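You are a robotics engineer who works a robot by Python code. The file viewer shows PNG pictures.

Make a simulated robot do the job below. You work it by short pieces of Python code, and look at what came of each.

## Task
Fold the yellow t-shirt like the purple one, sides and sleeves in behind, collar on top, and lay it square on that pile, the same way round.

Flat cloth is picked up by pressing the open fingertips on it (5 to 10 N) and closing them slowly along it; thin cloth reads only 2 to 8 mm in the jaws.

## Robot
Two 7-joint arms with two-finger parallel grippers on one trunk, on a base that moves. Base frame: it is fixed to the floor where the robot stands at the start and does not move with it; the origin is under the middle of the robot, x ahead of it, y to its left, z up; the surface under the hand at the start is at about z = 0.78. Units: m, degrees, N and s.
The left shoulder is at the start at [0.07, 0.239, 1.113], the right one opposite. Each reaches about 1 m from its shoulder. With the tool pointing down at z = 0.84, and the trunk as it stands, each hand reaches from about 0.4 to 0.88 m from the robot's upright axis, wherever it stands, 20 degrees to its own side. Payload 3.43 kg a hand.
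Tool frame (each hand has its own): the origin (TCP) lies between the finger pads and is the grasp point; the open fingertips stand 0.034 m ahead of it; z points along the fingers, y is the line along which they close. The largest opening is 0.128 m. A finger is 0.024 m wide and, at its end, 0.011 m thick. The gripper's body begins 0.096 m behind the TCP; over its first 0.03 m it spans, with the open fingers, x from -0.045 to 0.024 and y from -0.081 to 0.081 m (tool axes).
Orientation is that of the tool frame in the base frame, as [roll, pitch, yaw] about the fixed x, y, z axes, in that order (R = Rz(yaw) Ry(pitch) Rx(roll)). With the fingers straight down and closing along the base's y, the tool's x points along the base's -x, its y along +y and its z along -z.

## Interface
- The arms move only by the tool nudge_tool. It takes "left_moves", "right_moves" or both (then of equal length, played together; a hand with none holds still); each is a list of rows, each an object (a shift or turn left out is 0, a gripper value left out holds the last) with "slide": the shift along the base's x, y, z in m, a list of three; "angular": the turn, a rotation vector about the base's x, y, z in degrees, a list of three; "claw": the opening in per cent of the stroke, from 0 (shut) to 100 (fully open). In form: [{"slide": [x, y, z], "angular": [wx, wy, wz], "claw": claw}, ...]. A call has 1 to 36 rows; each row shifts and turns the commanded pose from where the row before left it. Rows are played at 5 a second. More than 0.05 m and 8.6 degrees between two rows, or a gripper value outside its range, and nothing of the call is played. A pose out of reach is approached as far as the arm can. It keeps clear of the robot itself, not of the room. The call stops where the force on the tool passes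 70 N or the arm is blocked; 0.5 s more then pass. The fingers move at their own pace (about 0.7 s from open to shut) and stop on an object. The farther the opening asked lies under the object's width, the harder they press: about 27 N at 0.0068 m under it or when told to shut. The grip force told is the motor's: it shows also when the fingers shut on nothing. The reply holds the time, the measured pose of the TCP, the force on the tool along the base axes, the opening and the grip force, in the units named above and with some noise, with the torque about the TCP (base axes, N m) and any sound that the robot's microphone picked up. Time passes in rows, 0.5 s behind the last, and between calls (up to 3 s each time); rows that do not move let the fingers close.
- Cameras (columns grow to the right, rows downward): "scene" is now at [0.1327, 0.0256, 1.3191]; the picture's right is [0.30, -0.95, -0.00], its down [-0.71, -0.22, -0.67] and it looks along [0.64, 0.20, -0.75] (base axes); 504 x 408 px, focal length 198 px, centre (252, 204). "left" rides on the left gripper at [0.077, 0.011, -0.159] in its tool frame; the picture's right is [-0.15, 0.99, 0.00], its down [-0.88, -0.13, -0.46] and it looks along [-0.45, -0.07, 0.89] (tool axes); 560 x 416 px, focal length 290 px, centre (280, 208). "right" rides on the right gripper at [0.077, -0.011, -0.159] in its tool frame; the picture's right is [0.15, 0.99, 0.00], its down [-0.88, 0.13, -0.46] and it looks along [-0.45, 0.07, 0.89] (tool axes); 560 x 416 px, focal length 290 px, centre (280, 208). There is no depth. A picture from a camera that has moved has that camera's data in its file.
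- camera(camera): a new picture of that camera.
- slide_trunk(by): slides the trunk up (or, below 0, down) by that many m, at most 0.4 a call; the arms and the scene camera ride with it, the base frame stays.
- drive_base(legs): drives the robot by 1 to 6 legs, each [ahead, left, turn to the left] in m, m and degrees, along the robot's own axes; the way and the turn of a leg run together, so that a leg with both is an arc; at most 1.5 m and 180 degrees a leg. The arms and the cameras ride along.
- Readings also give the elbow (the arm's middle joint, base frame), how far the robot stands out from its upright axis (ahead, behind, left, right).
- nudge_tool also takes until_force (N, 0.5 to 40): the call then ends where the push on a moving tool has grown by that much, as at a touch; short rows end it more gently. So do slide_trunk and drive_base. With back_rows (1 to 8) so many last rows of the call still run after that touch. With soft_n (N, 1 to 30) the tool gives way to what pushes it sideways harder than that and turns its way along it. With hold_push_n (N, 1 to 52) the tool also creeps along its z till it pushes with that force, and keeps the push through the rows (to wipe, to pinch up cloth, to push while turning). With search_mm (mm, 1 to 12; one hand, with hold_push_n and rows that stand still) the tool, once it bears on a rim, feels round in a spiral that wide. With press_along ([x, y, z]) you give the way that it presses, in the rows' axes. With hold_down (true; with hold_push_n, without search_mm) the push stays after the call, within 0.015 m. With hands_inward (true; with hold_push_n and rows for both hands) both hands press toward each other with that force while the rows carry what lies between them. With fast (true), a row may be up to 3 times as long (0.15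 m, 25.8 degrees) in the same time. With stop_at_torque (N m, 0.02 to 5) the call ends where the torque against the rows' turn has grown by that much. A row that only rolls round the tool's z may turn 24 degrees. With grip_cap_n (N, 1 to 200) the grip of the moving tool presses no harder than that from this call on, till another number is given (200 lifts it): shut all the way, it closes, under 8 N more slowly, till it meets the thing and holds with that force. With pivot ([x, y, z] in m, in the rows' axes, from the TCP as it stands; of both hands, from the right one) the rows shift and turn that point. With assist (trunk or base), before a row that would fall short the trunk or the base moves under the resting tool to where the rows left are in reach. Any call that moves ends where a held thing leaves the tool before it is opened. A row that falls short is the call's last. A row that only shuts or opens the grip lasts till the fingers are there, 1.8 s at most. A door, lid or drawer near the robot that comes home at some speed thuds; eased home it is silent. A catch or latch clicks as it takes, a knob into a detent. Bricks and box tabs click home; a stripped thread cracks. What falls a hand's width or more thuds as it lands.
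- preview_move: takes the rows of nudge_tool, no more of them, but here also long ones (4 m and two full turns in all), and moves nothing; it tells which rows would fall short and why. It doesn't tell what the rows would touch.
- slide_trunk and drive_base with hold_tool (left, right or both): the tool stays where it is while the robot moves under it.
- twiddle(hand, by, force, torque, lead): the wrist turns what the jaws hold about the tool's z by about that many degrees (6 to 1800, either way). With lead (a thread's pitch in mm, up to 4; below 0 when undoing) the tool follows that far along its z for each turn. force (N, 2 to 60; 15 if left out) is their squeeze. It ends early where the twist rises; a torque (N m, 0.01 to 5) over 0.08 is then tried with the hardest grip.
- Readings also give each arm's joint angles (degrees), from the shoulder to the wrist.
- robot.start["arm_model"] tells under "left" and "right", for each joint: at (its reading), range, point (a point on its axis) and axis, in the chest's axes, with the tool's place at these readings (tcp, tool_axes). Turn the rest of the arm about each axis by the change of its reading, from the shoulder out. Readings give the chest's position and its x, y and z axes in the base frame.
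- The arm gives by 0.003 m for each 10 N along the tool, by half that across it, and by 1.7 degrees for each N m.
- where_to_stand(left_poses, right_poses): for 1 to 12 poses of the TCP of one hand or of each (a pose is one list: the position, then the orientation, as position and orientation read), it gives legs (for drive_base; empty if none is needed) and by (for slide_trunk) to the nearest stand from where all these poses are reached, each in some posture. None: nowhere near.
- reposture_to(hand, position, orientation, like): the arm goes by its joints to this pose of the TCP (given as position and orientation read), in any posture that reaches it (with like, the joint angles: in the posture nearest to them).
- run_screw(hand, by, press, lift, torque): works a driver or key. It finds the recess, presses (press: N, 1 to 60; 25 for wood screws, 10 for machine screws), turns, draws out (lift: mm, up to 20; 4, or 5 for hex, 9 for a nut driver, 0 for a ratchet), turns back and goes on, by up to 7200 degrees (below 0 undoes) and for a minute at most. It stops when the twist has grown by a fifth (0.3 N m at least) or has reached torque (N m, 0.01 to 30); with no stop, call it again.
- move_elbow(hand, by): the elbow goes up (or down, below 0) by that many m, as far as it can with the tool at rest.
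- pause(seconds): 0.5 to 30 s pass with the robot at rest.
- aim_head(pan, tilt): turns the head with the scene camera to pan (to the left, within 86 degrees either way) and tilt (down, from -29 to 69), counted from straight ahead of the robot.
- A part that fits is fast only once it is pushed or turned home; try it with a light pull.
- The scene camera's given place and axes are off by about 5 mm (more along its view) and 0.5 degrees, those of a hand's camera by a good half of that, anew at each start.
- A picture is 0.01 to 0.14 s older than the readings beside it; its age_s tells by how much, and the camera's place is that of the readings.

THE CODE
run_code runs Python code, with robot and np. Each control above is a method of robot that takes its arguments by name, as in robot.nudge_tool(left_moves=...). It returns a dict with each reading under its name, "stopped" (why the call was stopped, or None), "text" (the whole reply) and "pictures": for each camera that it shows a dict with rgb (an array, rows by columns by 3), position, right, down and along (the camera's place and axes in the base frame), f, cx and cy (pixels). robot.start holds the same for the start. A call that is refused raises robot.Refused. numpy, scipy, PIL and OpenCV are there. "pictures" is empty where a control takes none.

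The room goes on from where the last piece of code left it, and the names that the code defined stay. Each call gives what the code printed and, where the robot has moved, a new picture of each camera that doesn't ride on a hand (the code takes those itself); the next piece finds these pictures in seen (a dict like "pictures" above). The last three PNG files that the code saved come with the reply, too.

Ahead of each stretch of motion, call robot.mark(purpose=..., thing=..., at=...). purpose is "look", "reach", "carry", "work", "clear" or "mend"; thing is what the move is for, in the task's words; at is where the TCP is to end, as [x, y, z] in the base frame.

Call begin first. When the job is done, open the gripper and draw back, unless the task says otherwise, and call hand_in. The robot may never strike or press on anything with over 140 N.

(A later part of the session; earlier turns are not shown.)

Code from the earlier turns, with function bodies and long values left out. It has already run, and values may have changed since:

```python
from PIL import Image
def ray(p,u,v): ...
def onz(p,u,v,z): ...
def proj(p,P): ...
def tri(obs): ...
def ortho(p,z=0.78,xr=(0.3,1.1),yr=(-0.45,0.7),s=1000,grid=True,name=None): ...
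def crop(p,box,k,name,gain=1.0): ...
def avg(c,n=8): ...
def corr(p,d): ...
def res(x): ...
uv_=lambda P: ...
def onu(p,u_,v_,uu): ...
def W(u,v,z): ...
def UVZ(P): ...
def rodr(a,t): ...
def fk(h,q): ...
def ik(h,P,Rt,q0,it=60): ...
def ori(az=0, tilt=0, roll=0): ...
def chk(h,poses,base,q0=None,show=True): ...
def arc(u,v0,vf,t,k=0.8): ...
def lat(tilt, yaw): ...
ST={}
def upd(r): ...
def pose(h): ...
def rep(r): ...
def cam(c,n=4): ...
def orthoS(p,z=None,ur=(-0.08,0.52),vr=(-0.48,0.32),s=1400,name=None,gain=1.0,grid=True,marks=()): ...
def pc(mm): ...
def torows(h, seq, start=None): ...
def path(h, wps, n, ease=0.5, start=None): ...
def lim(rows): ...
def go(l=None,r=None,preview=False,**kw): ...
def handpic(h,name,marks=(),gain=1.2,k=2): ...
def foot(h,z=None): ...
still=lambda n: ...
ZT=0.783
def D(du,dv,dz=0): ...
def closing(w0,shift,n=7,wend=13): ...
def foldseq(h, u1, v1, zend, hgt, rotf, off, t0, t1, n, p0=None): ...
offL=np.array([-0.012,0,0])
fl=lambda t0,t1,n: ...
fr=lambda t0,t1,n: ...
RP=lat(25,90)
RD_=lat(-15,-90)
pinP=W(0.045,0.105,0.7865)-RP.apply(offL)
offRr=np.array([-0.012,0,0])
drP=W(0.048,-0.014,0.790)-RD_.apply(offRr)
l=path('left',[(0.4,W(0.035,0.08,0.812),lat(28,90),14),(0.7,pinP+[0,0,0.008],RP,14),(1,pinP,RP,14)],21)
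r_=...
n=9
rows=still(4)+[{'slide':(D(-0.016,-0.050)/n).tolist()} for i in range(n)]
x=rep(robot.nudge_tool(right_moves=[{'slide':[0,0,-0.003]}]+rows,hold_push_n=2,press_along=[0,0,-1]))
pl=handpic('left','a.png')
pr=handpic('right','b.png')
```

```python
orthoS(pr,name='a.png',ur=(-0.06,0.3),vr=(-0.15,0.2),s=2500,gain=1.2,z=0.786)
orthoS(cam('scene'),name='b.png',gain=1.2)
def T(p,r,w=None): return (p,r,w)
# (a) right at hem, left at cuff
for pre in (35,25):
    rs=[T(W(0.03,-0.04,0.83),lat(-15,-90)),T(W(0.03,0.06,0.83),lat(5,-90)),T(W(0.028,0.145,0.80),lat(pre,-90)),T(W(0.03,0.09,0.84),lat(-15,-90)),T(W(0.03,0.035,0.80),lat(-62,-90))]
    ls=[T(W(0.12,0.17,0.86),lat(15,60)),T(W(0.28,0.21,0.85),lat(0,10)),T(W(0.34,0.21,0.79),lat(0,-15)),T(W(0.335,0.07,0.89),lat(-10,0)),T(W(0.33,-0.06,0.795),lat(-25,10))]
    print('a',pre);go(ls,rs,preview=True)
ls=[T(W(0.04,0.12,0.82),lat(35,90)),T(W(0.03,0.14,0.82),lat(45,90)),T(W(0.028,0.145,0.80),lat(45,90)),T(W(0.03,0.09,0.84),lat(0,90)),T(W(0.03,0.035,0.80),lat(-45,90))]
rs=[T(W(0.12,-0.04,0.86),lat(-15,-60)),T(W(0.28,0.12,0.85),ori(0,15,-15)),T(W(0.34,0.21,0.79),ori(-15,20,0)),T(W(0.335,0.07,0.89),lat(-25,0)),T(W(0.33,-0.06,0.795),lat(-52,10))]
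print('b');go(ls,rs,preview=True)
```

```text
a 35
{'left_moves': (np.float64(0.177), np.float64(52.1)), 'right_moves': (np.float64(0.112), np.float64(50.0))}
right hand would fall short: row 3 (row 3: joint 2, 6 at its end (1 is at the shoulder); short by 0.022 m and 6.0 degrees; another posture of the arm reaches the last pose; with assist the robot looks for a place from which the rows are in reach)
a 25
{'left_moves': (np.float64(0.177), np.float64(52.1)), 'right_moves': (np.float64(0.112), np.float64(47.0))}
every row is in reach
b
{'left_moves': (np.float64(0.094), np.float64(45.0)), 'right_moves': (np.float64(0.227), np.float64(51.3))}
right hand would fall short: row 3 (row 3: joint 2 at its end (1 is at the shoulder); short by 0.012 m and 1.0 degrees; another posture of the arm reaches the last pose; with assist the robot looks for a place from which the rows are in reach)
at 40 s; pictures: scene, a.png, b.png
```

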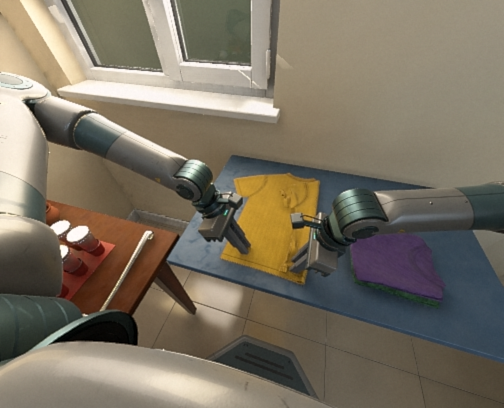

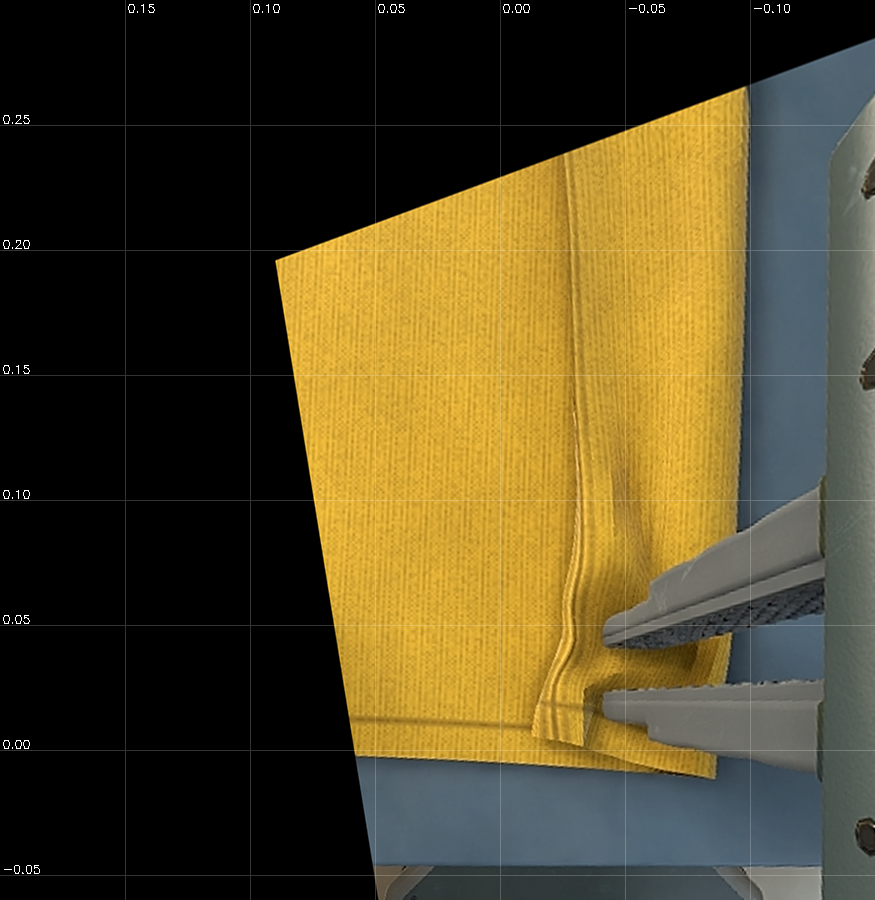

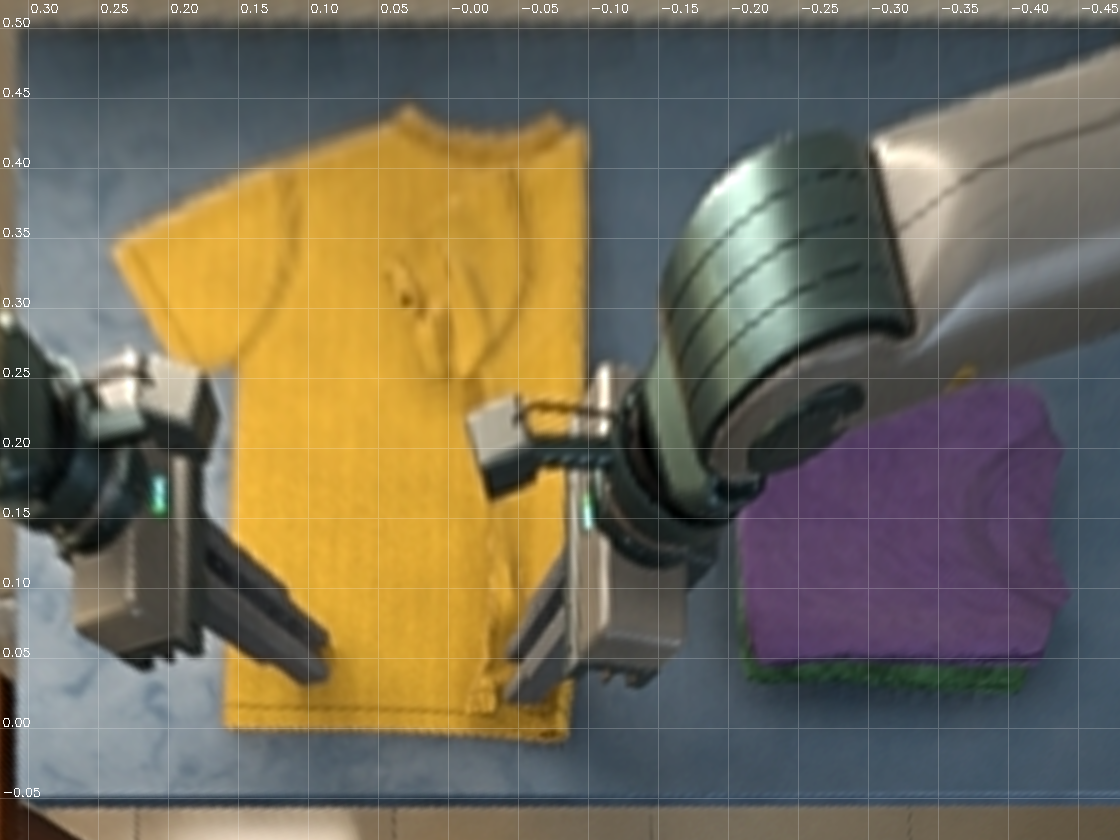

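```python
robot.mark(purpose='reach',thing='left hem corner and left sleeve of the yellow t-shirt',at=W(0.339,0.215,ZT+0.034).tolist())
RH=lat(25,-90);offH=np.array([0.012,0,0])
gh=(0.028,0.154);gc=(0.339,0.215)
l=path('left',[(0.15,W(0.05,0.11,0.825),lat(24,85),16),(0.7,W(0.30,0.21,0.87),lat(2,0),28),(1,W(*gc,ZT+0.025),lat(0,-15),28)],21)
r_=path('right',[(0.2,W(0.032,-0.05,0.825),lat(-14,-90),18),(0.7,W(0.028,0.11,0.84),lat(16,-90),30),(1,W(*gh,ZT+0.025)-RH.apply(offH),RH,30)],21)
x=go(l,r_,preview=True)
if 'every row' in x['text']:
    x=go(l,r_)
    pl=handpic('left','a.png',foot('left',ZT));pr=handpic('right','b.png',foot('right',ZT))
    a=orthoS(pl,ur=(0.2,0.42),vr=(0.08,0.3),s=2500,gain=1.2,marks=[uv_(q) for q in foot('left')]);b=orthoS(pr,ur=(-0.06,0.16),vr=(0.0,0.22),s=2500,gain=1.2,marks=[uv_(q) for q in foot('right')])
    n_=min(a.shape[0],b.shape[0]);Image.fromarray(np.hstack([a[:n_],b[:n_]])).save('c.png')
```

```text
{'left_moves': (np.float64(0.039), np.float64(9.4)), 'right_moves': (np.float64(0.028), np.float64(3.6))}
every row is in reach
{'left_moves': (np.float64(0.039), np.float64(9.4)), 'right_moves': (np.float64(0.028), np.float64(3.6))}
Traceback (most recent call last):
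  File "code26", line 9, in <module>
    x=go(l,r_)
  File "code9", line 36, in go
    return rep(robot.nudge_tool(**a,**kw))
               ~~~~~~~~~~~~~~~~^^^^^^^^^^
Refused: row 8 steps farther than a row can; nothing moved
at 40 s; pictures: scene
```

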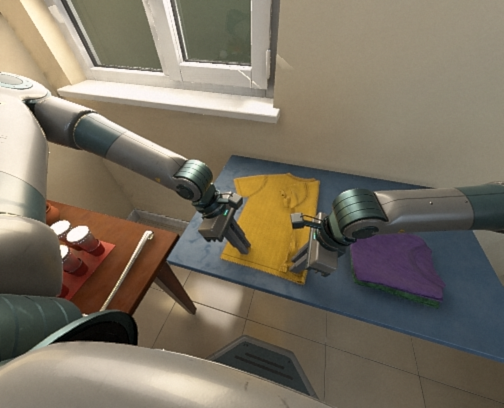

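```python
def plan(lw=None,rw=None,n=6,ease=0.5,vmax=0.046,amax=8.2):
    while True:
        l=path('left',lw,n,ease) if lw else None; r=path('right',rw,n,ease) if rw else None
        ok=all(lim(torows(h,s))[0]<=vmax and lim(torows(h,s))[1]<=amax for h,s in(('left',l),('right',r)) if s)
        if ok or n>=36: return l,r
        n+=1
l,r_=plan([(0.15,W(0.05,0.11,0.825),lat(24,80),16),(0.75,W(0.30,0.21,0.87),lat(2,-3),28),(1,W(*gc,ZT+0.025),lat(0,-15),28)],
 [(0.2,W(0.032,-0.05,0.825),lat(-14,-90),18),(0.7,W(0.028,0.11,0.84),lat(16,-90),30),(1,W(*gh,ZT+0.025)-RH.apply(offH),RH,30)],n=18)
x=go(l,r_)
pl=handpic('left','a.png',foot('left',ZT));pr=handpic('right','b.png',foot('right',ZT))
a=orthoS(pl,ur=(0.2,0.42),vr=(0.08,0.3),s=2500,gain=1.2,marks=[uv_(q) for q in foot('left')]);b=orthoS(pr,ur=(-0.06,0.16),vr=(0.0,0.22),s=2500,gain=1.2,marks=[uv_(q) for q in foot('right')])
n_=min(a.shape[0],b.shape[0]);Image.fromarray(np.hstack([a[:n_],b[:n_]])).save('c.png')
```

```text
{'left_moves': (np.float64(0.034), np.float64(8.1)), 'right_moves': (np.float64(0.027), np.float64(3.4))}
t 45.3 stopped: None
  left tip [0.3388 0.2152 0.8062] F [0.1, 0.4, 0.0] w 0.0276 0.0 q [ 102   34 -116   82  -77   72 -150] elb [0.48, 0.591, 1.174]
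  right tip [0.0281 0.1438 0.8127] F [0.4, -0.4, 0.3] w 0.0282 0.0 q [ 88 -23 -96  83 -84 109  17] elb [0.555, 0.105, 1.091]
at 45 s; pictures: scene, a.png, b.png, c.png
```

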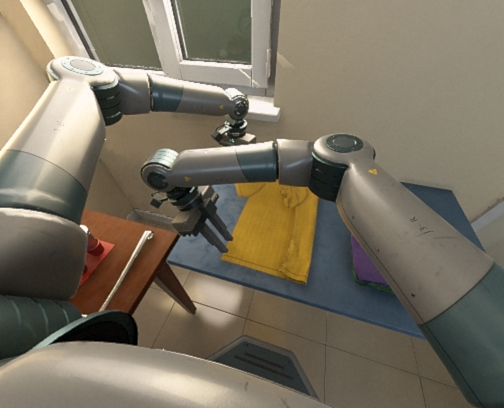

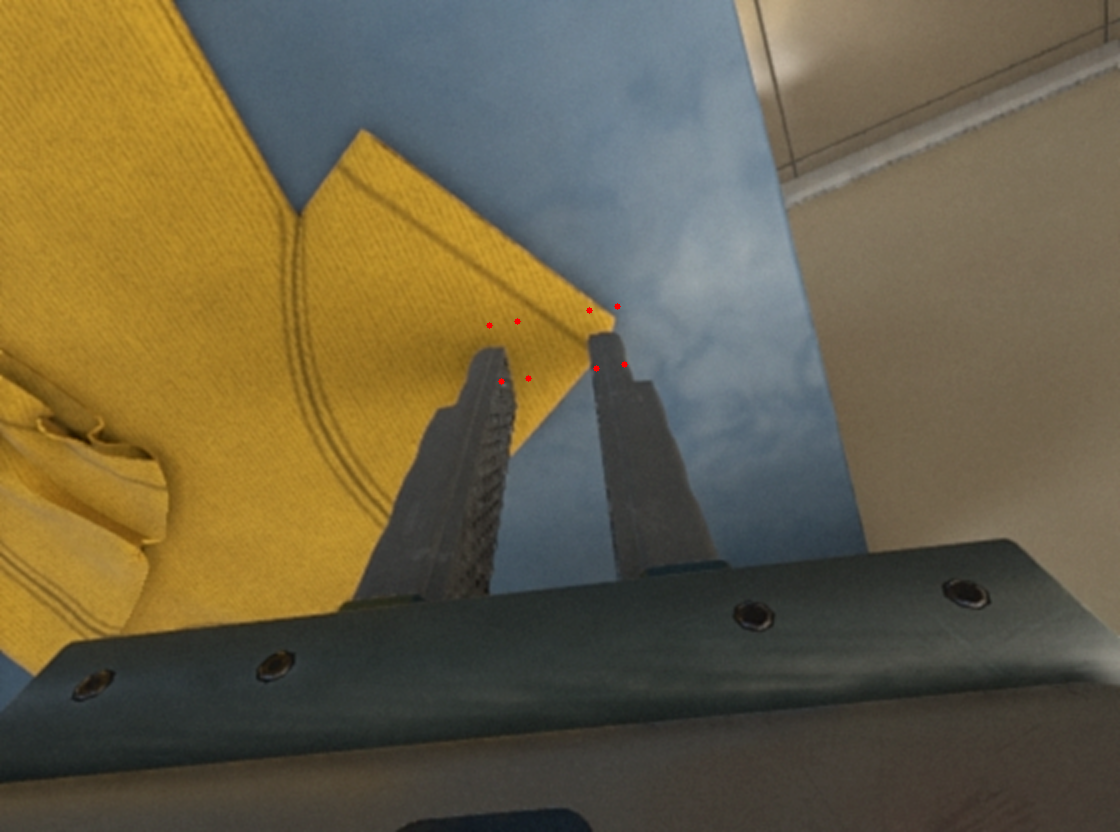

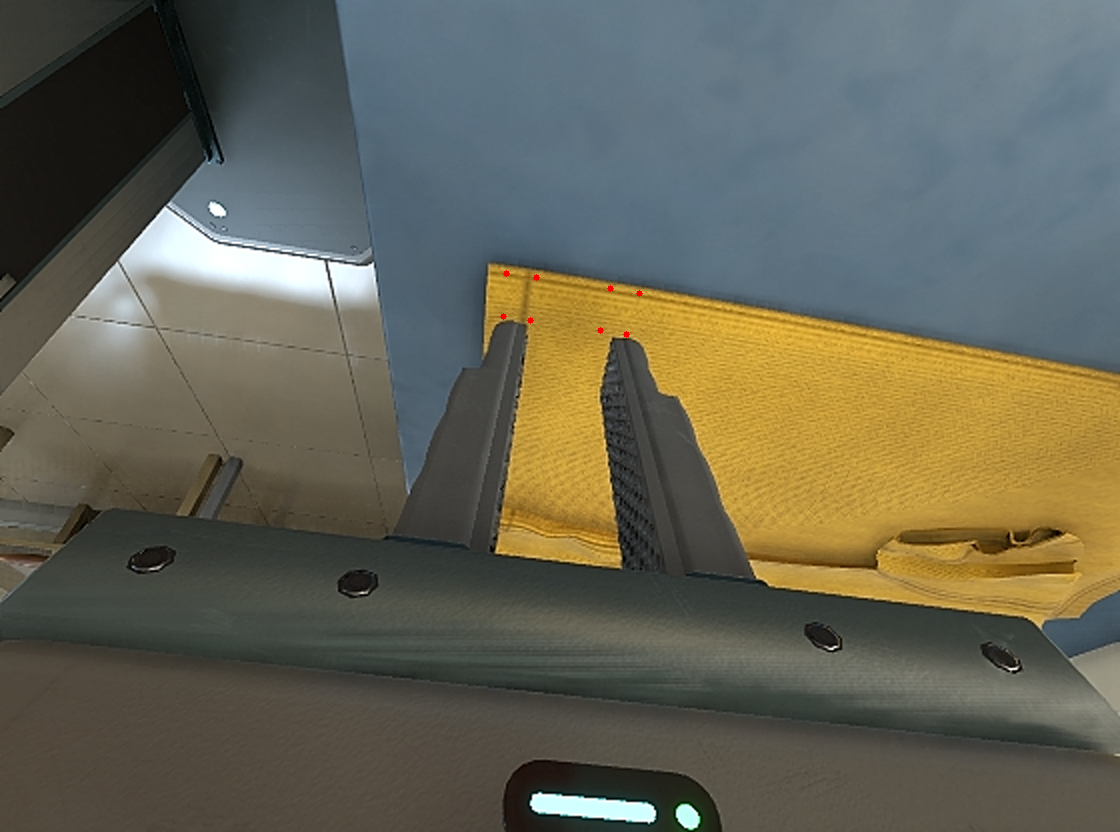

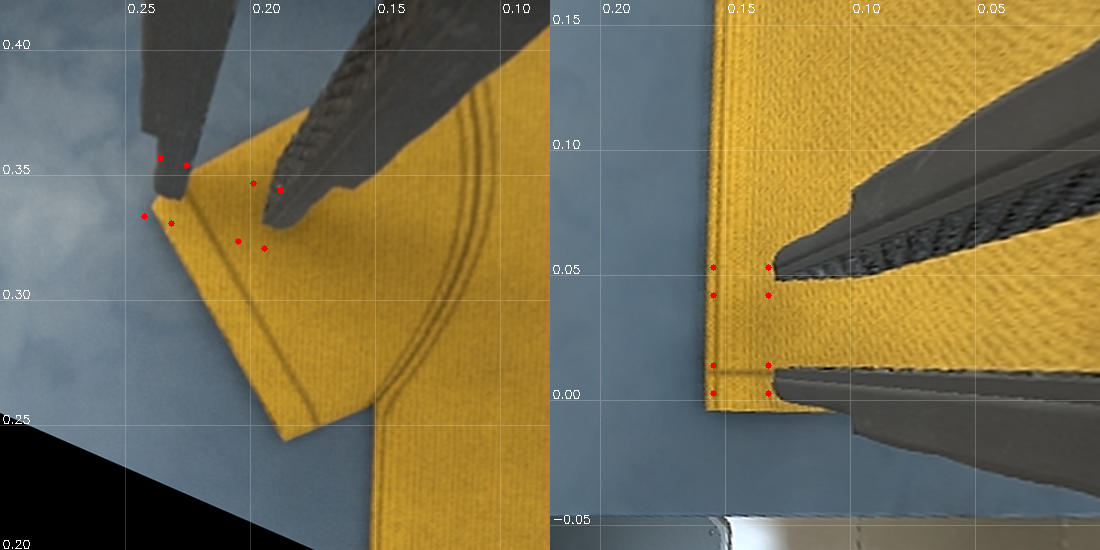

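```python
RH=lat(24,-90);gh=(0.024,0.152);gc=(0.331,0.212)
l,r_=plan([(1,W(*gc,ZT+0.002),lat(0,-15),None)],[(1,W(*gh,ZT+0.002)-RH.apply(offH),RH,None)],n=4)
x=go(l,r_)
x=rep(robot.nudge_tool(left_moves=still(4),right_moves=still(4),hold_push_n=7,press_along=[0,0,-1]))
def closing2(w0,shift,n=5,wend=13):
    ws=[w0]+list(np.linspace(w0,wend,n)[1:])+[0,0,0]
    rows=[]
    for i,w in enumerate(ws):
        nxt=ws[min(i+1,len(ws)-1)]
        rows.append({'slide':(np.array(shift)*(w-nxt)/w0).tolist(),'claw':pc(w)})
    return rows
if min(ST['left_contact_force'][2],ST['right_contact_force'][2])>4:
    x=rep(robot.nudge_tool(left_moves=closing2(28,D(-0.003,-0.012)),right_moves=closing2(29,D(0.010,0)),hold_push_n=7,press_along=[0,0,-1]))
pl=handpic('left','a.png');pr=handpic('right','b.png');orthoS(cam('scene'),name='c.png',gain=1.2)
```

```text
{'left_moves': (np.float64(0.007), np.float64(0.1)), 'right_moves': (np.float64(0.007), np.float64(0.3))}
t 46.8 stopped: None
  left tip [0.3314 0.2115 0.7855] F [-0.2, 0.5, 0.4] w 0.0276 0.2 q [ 100   33 -117   83  -78   70 -150] elb [0.482, 0.591, 1.167]
  right tip [0.0234 0.1405 0.7896] F [0.0, -0.3, 0.9] w 0.0282 0.1 q [  88  -23 -100   85  -84  104   18] elb [0.556, 0.104, 1.093]
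t 48.4 stopped: None
  left tip [0.3314 0.2119 0.7821] F [0.4, 1.2, 7.2] w 0.0276 0.0 q [ 100   33 -117   82  -78   70 -150] elb [0.483, 0.591, 1.164]
  right tip [0.0232 0.1411 0.7861] F [-0.1, -0.4, 6.8] w 0.028 1.5 q [  88  -23 -100   84  -84  104   18] elb [0.556, 0.104, 1.09]
t 55.1 stopped: None
  left tip [0.329  0.2011 0.7822] F [-0.1, 2.0, 6.7] w 0.0024 3.4 q [ 100   33 -117   83  -79   70 -148] elb [0.486, 0.586, 1.164]
  right tip [0.0328 0.1417 0.7863] F [-0.8, -1.2, 6.5] w 0.0043 4.0 q [  88  -23 -100   83  -84  104   16] elb [0.556, 0.104, 1.092]
at 55 s; pictures: scene, a.png, b.png, c.png
```

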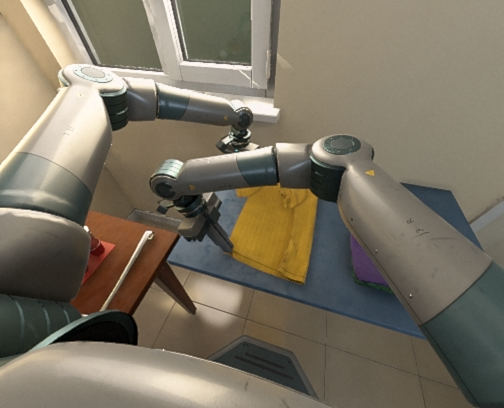

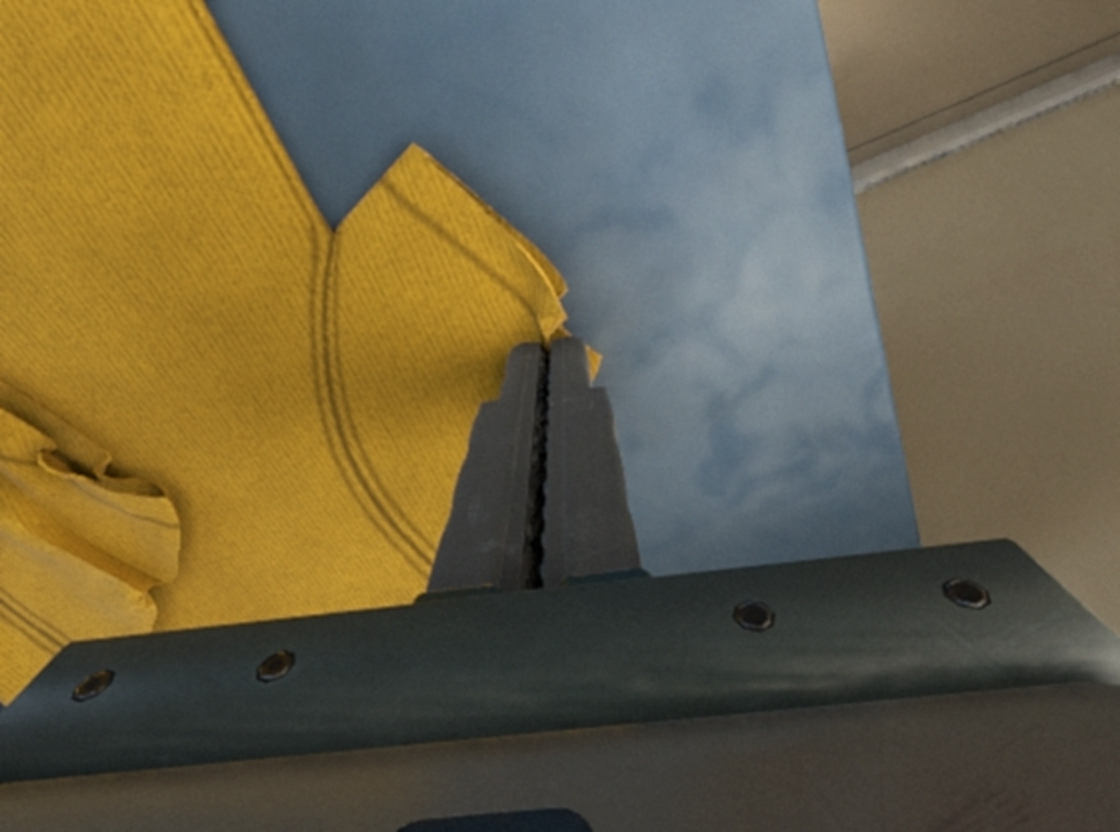

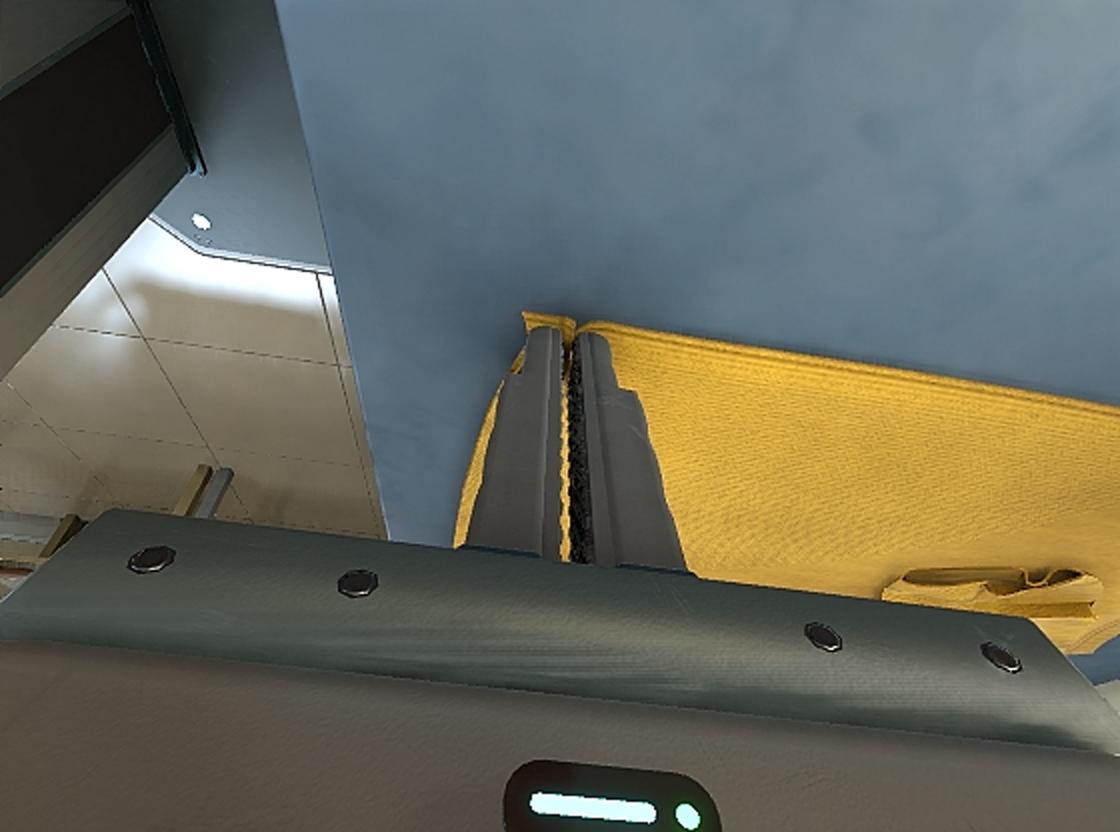

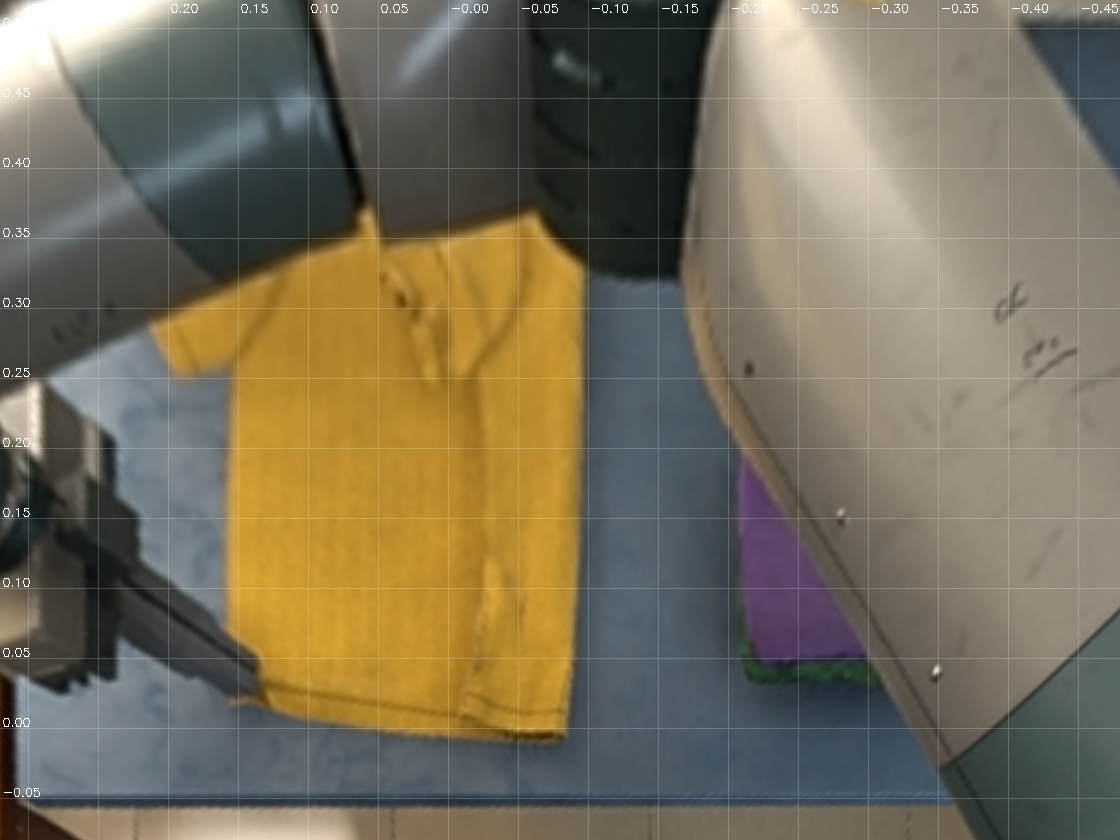

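```python
p,r=pose('left');p0L=UVZ(p);p,r=pose('right');p0R=UVZ(p+r.apply(offH))
fl=lambda t0,t1,n:foldseq('left',0.321,-0.043,ZT+0.012,0.098,lambda t:lat(-25*t,-15+25*t),np.zeros(3),t0,t1,n,p0L)
def hemseq(n):
    out=[]
    for i in range(1,n+1):
        s=i/n;s=0.6*s+0.4*(3*s*s-2*s**3)
        th=np.radians(125*s);rad=0.0675-0.011*s**1.3
        P=W(p0R[0]-0.006*s,0.085+rad*np.cos(th),ZT+rad*np.sin(th))
        rho=96*(1-(1-s)**1.35)
        R_=lat(24-rho,-90);out.append((P-R_.apply(offH),R_,None))
    return out
l=fl(0,0.75,18);r_=hemseq(18)
x=go(l,r_,preview=True)
if 'every row' in x['text']:
    robot.mark(purpose='work',thing='fold the left side and sleeve of the yellow t-shirt in',at=W(0.321,-0.055,ZT+0.045).tolist())
    x=go(l,r_)
    pl=handpic('left','a.png');pr=handpic('right','b.png');orthoS(cam('scene'),name='c.png',gain=1.2)
```

```text
{'left_moves': (np.float64(0.02), np.float64(1.8)), 'right_moves': (np.float64(0.011), np.float64(7.2))}
every row is in reach
{'left_moves': (np.float64(0.02), np.float64(1.8)), 'right_moves': (np.float64(0.011), np.float64(7.2))}
t 60.2 stopped: None
  left tip [ 0.3217 -0.0089  0.8576] F [0.6, 0.8, 0.2] w 0.0014 26.6 q [ 105   -1 -118   66  -74   88 -115] elb [0.561, 0.354, 1.209]
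  right tip [0.0281 0.0479 0.8156] F [1.0, 1.8, 1.4] w 0.0038 2.7 q [  55   43  -88  131 -115   17  -10] elb [0.51, -0.374, 0.92]
at 60 s; pictures: scene, a.png, b.png, c.png
```

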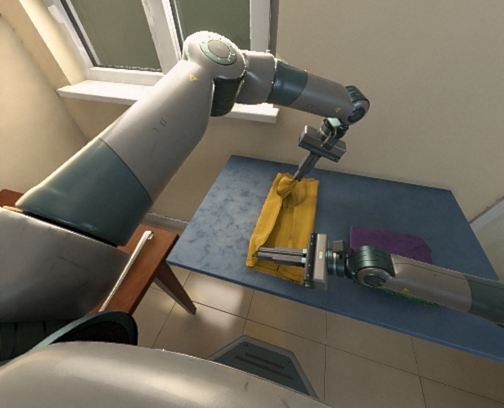

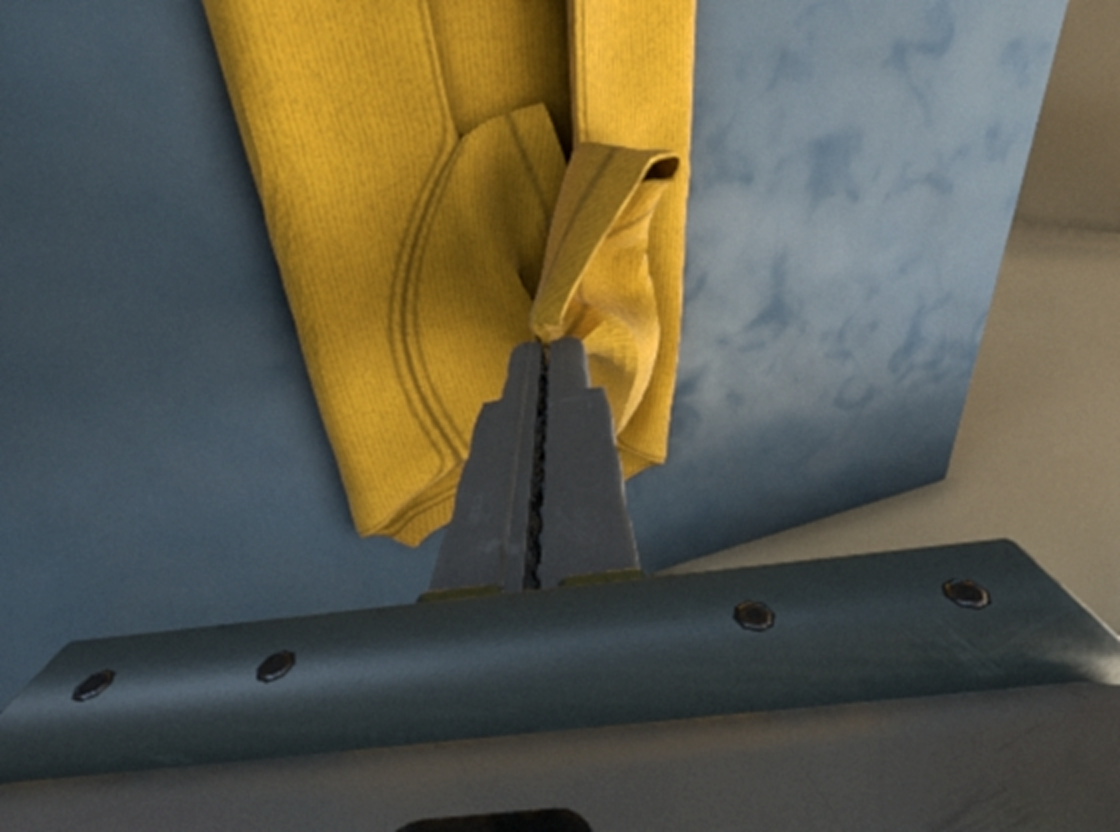

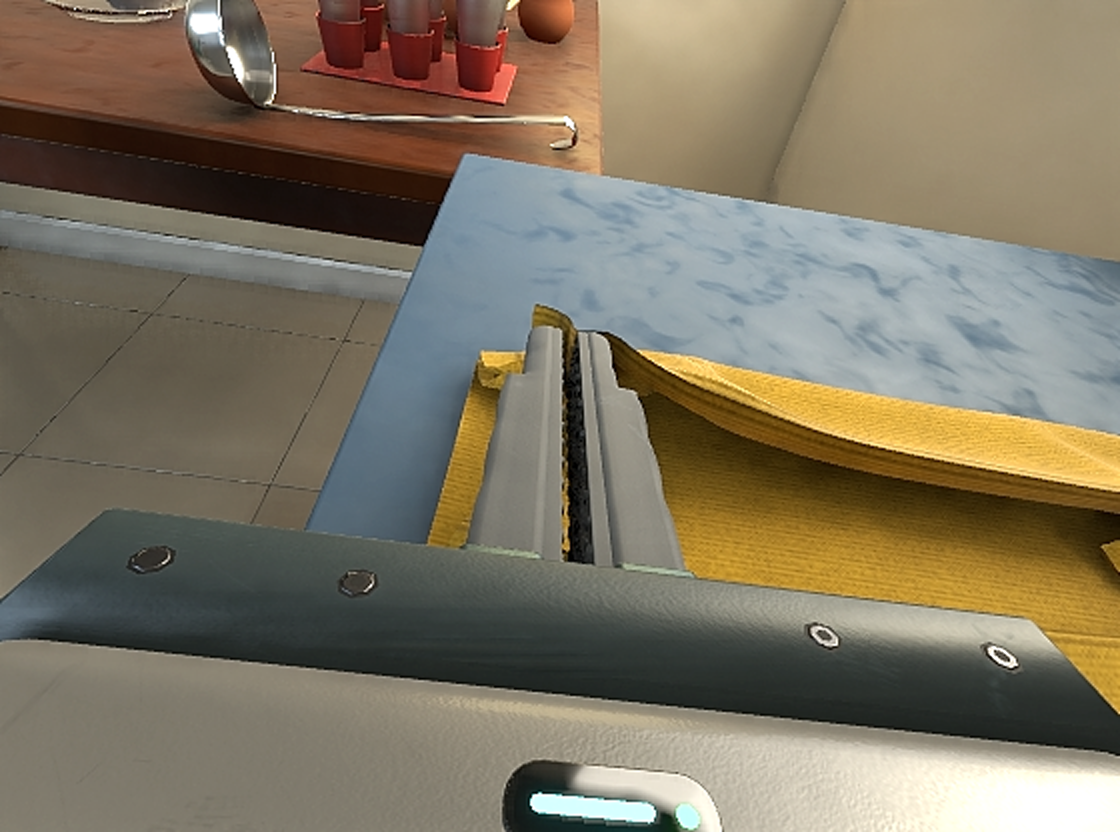

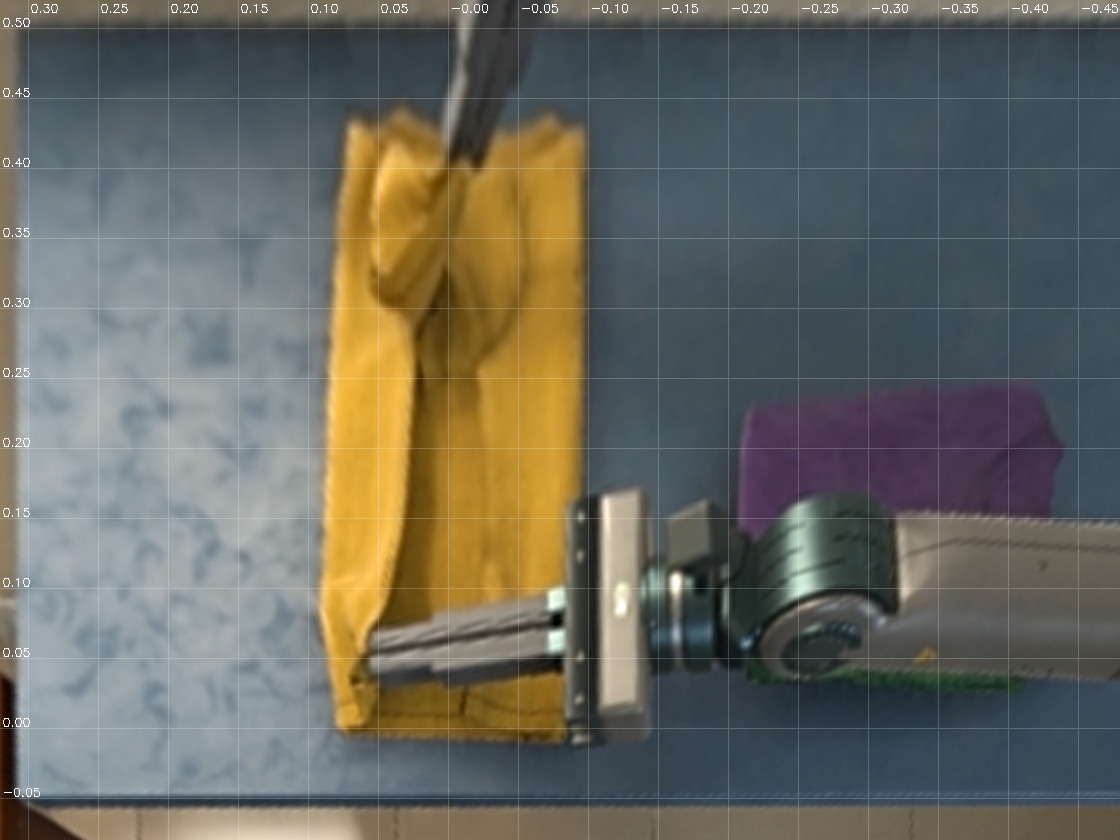

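```python
pR,rR=pose('right')
eL=W(0.321,-0.054,ZT+0.016);RLe=lat(-26,10)
l=path('left',[(0.55,W(0.321,-0.042,0.826),lat(-23,7),None),(1,eL,RLe,None)],7)+[(eL+D(0,-0.003,0.002),RLe,16),(eL+D(0,-0.007,0.004),RLe,28),(eL+D(0,-0.012,0.005),RLe,32)]
r_=[(pR+D(0,-0.002,0),rR,0),(pR+D(0,-0.004,0),rR,20),(pR+D(0,-0.005,0),rR,44),(pR+D(0,-0.008,0.001),rR,48)]
st=(r_[-1][0],rR)
r_+=[(a,b,48) for a,b,c in path('right',[(0.5,W(0.03,-0.005,0.83),lat(-69,-90),None),(1,W(0.04,-0.05,0.865),lat(-58,-88),None)],6,start=st)]
x=go(l,r_)
pl=handpic('left','a.png');pr=handpic('right','b.png');orthoS(cam('scene'),name='c.png',gain=1.2)
```

```text
{'left_moves': (np.float64(0.014), np.float64(1.8)), 'right_moves': (np.float64(0.022), np.float64(4.6))}
t 62.9 stopped: None
  left tip [ 0.3211 -0.0663  0.8037] F [0.6, 1.0, -0.3] w 0.0314 0.0 q [  97  -14 -122   49  -75   93 -111] elb [0.563, 0.253, 1.147]
  right tip [ 0.0395 -0.0505  0.865 ] F [0.8, 2.1, 0.7] w 0.0478 0.0 q [ 76  55 -94 138 -96  28 -16] elb [0.507, -0.438, 1.046]
at 63 s; pictures: scene, a.png, b.png, c.png
```

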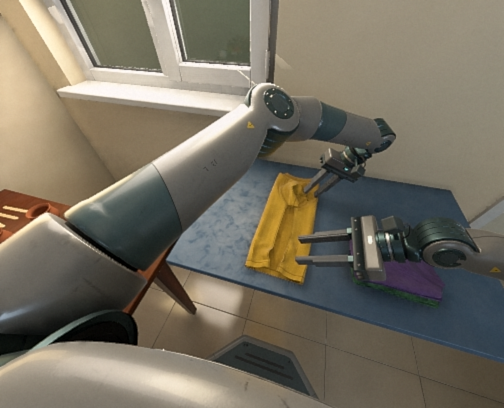

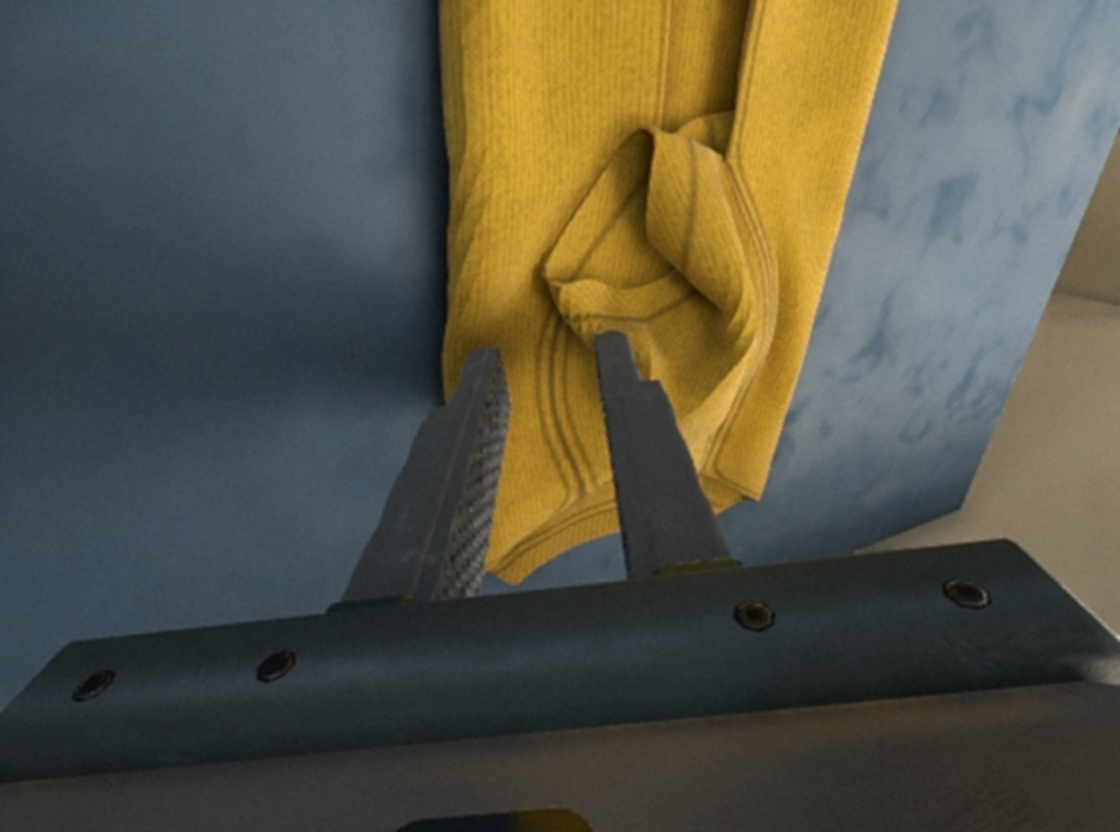

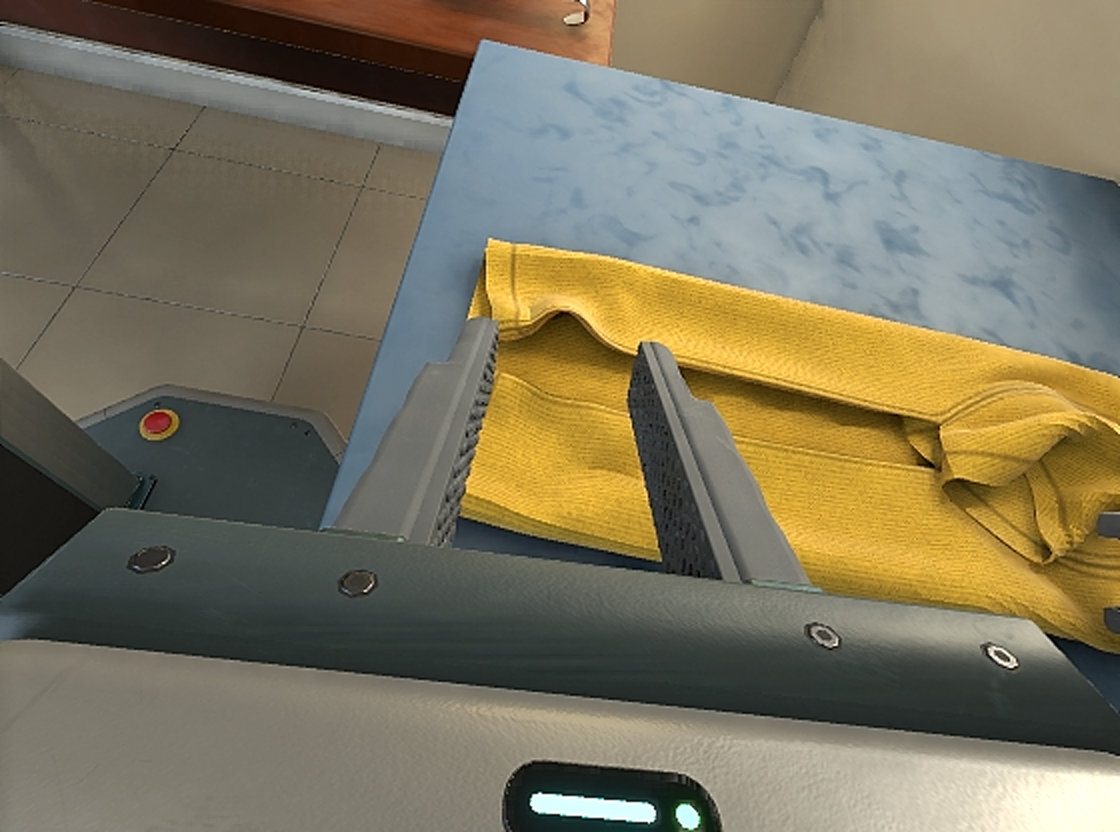

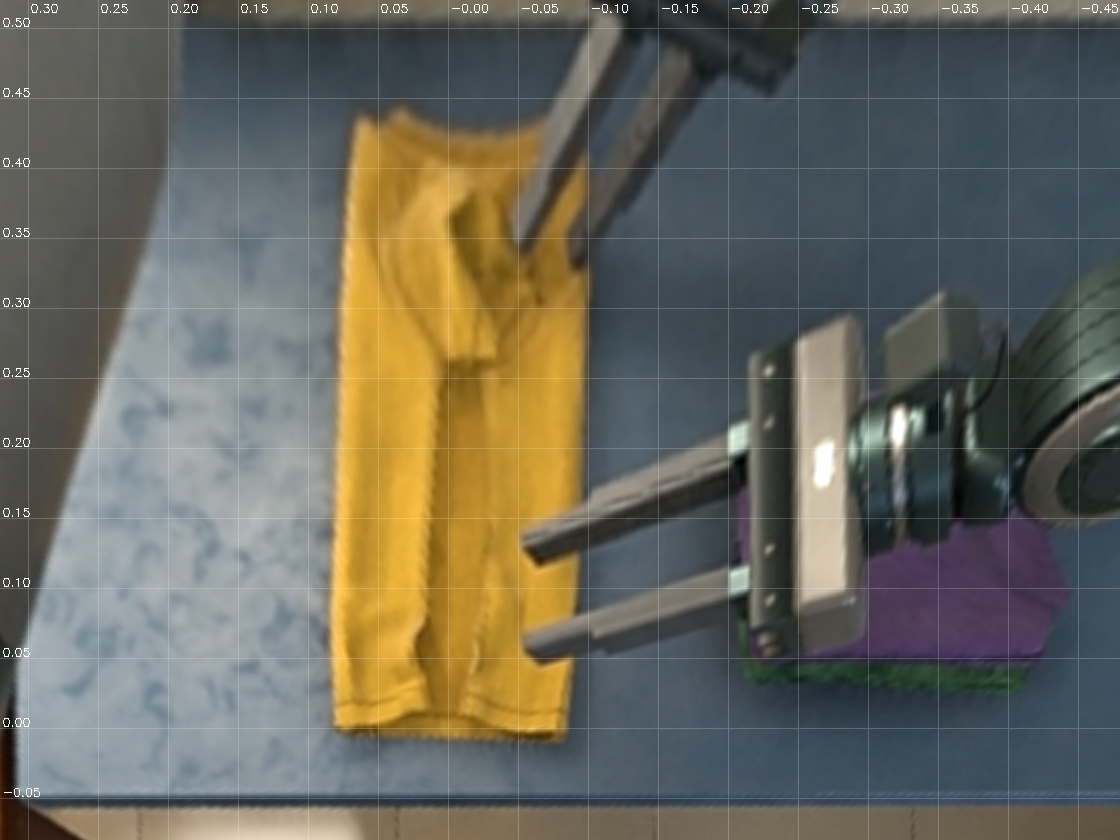

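```python
pl=cam('left',8);pr=cam('right',8);ps=cam('scene',8)
crop(pl,(250,40,410,260),5,'a.png',1.5)
crop(pr,(440,170,560,300),8,'b.png',1.1)
crop(ps,(262,165,327,225),14,'c.png',1.3)
print('sleeve low corner',UVZ(tri([(pl,643/2,130/2),(pr,943/2,484/2)])[0]),tri([(pl,643/2,130/2),(pr,943/2,484/2)])[1])
print('sleeve tip',UVZ(tri([(pl,545/2,270/2),(pr,1048/2,560/2)])[0]),tri([(pl,545/2,270/2),(pr,1048/2,560/2)])[1])
print('upper ply',UVZ(tri([(pl,688/2,265/2),(pr,1052/2,455/2)])[0]),tri([(pl,688/2,265/2),(pr,1052/2,455/2)])[1])
```

```text
sleeve low corner [ 0.245  -0.0321  0.7933] [[-0.8, -0.1], [0.2, -0.5]]
sleeve tip [ 0.2885 -0.0669  0.7952] [[1.1, 0.0], [-0.0, 0.7]]
upper ply [ 0.2858 -0.0223  0.8167] [[2.5, 0.3], [-0.6, 1.6]]
at 63 s; pictures: a.png, b.png, c.png
```

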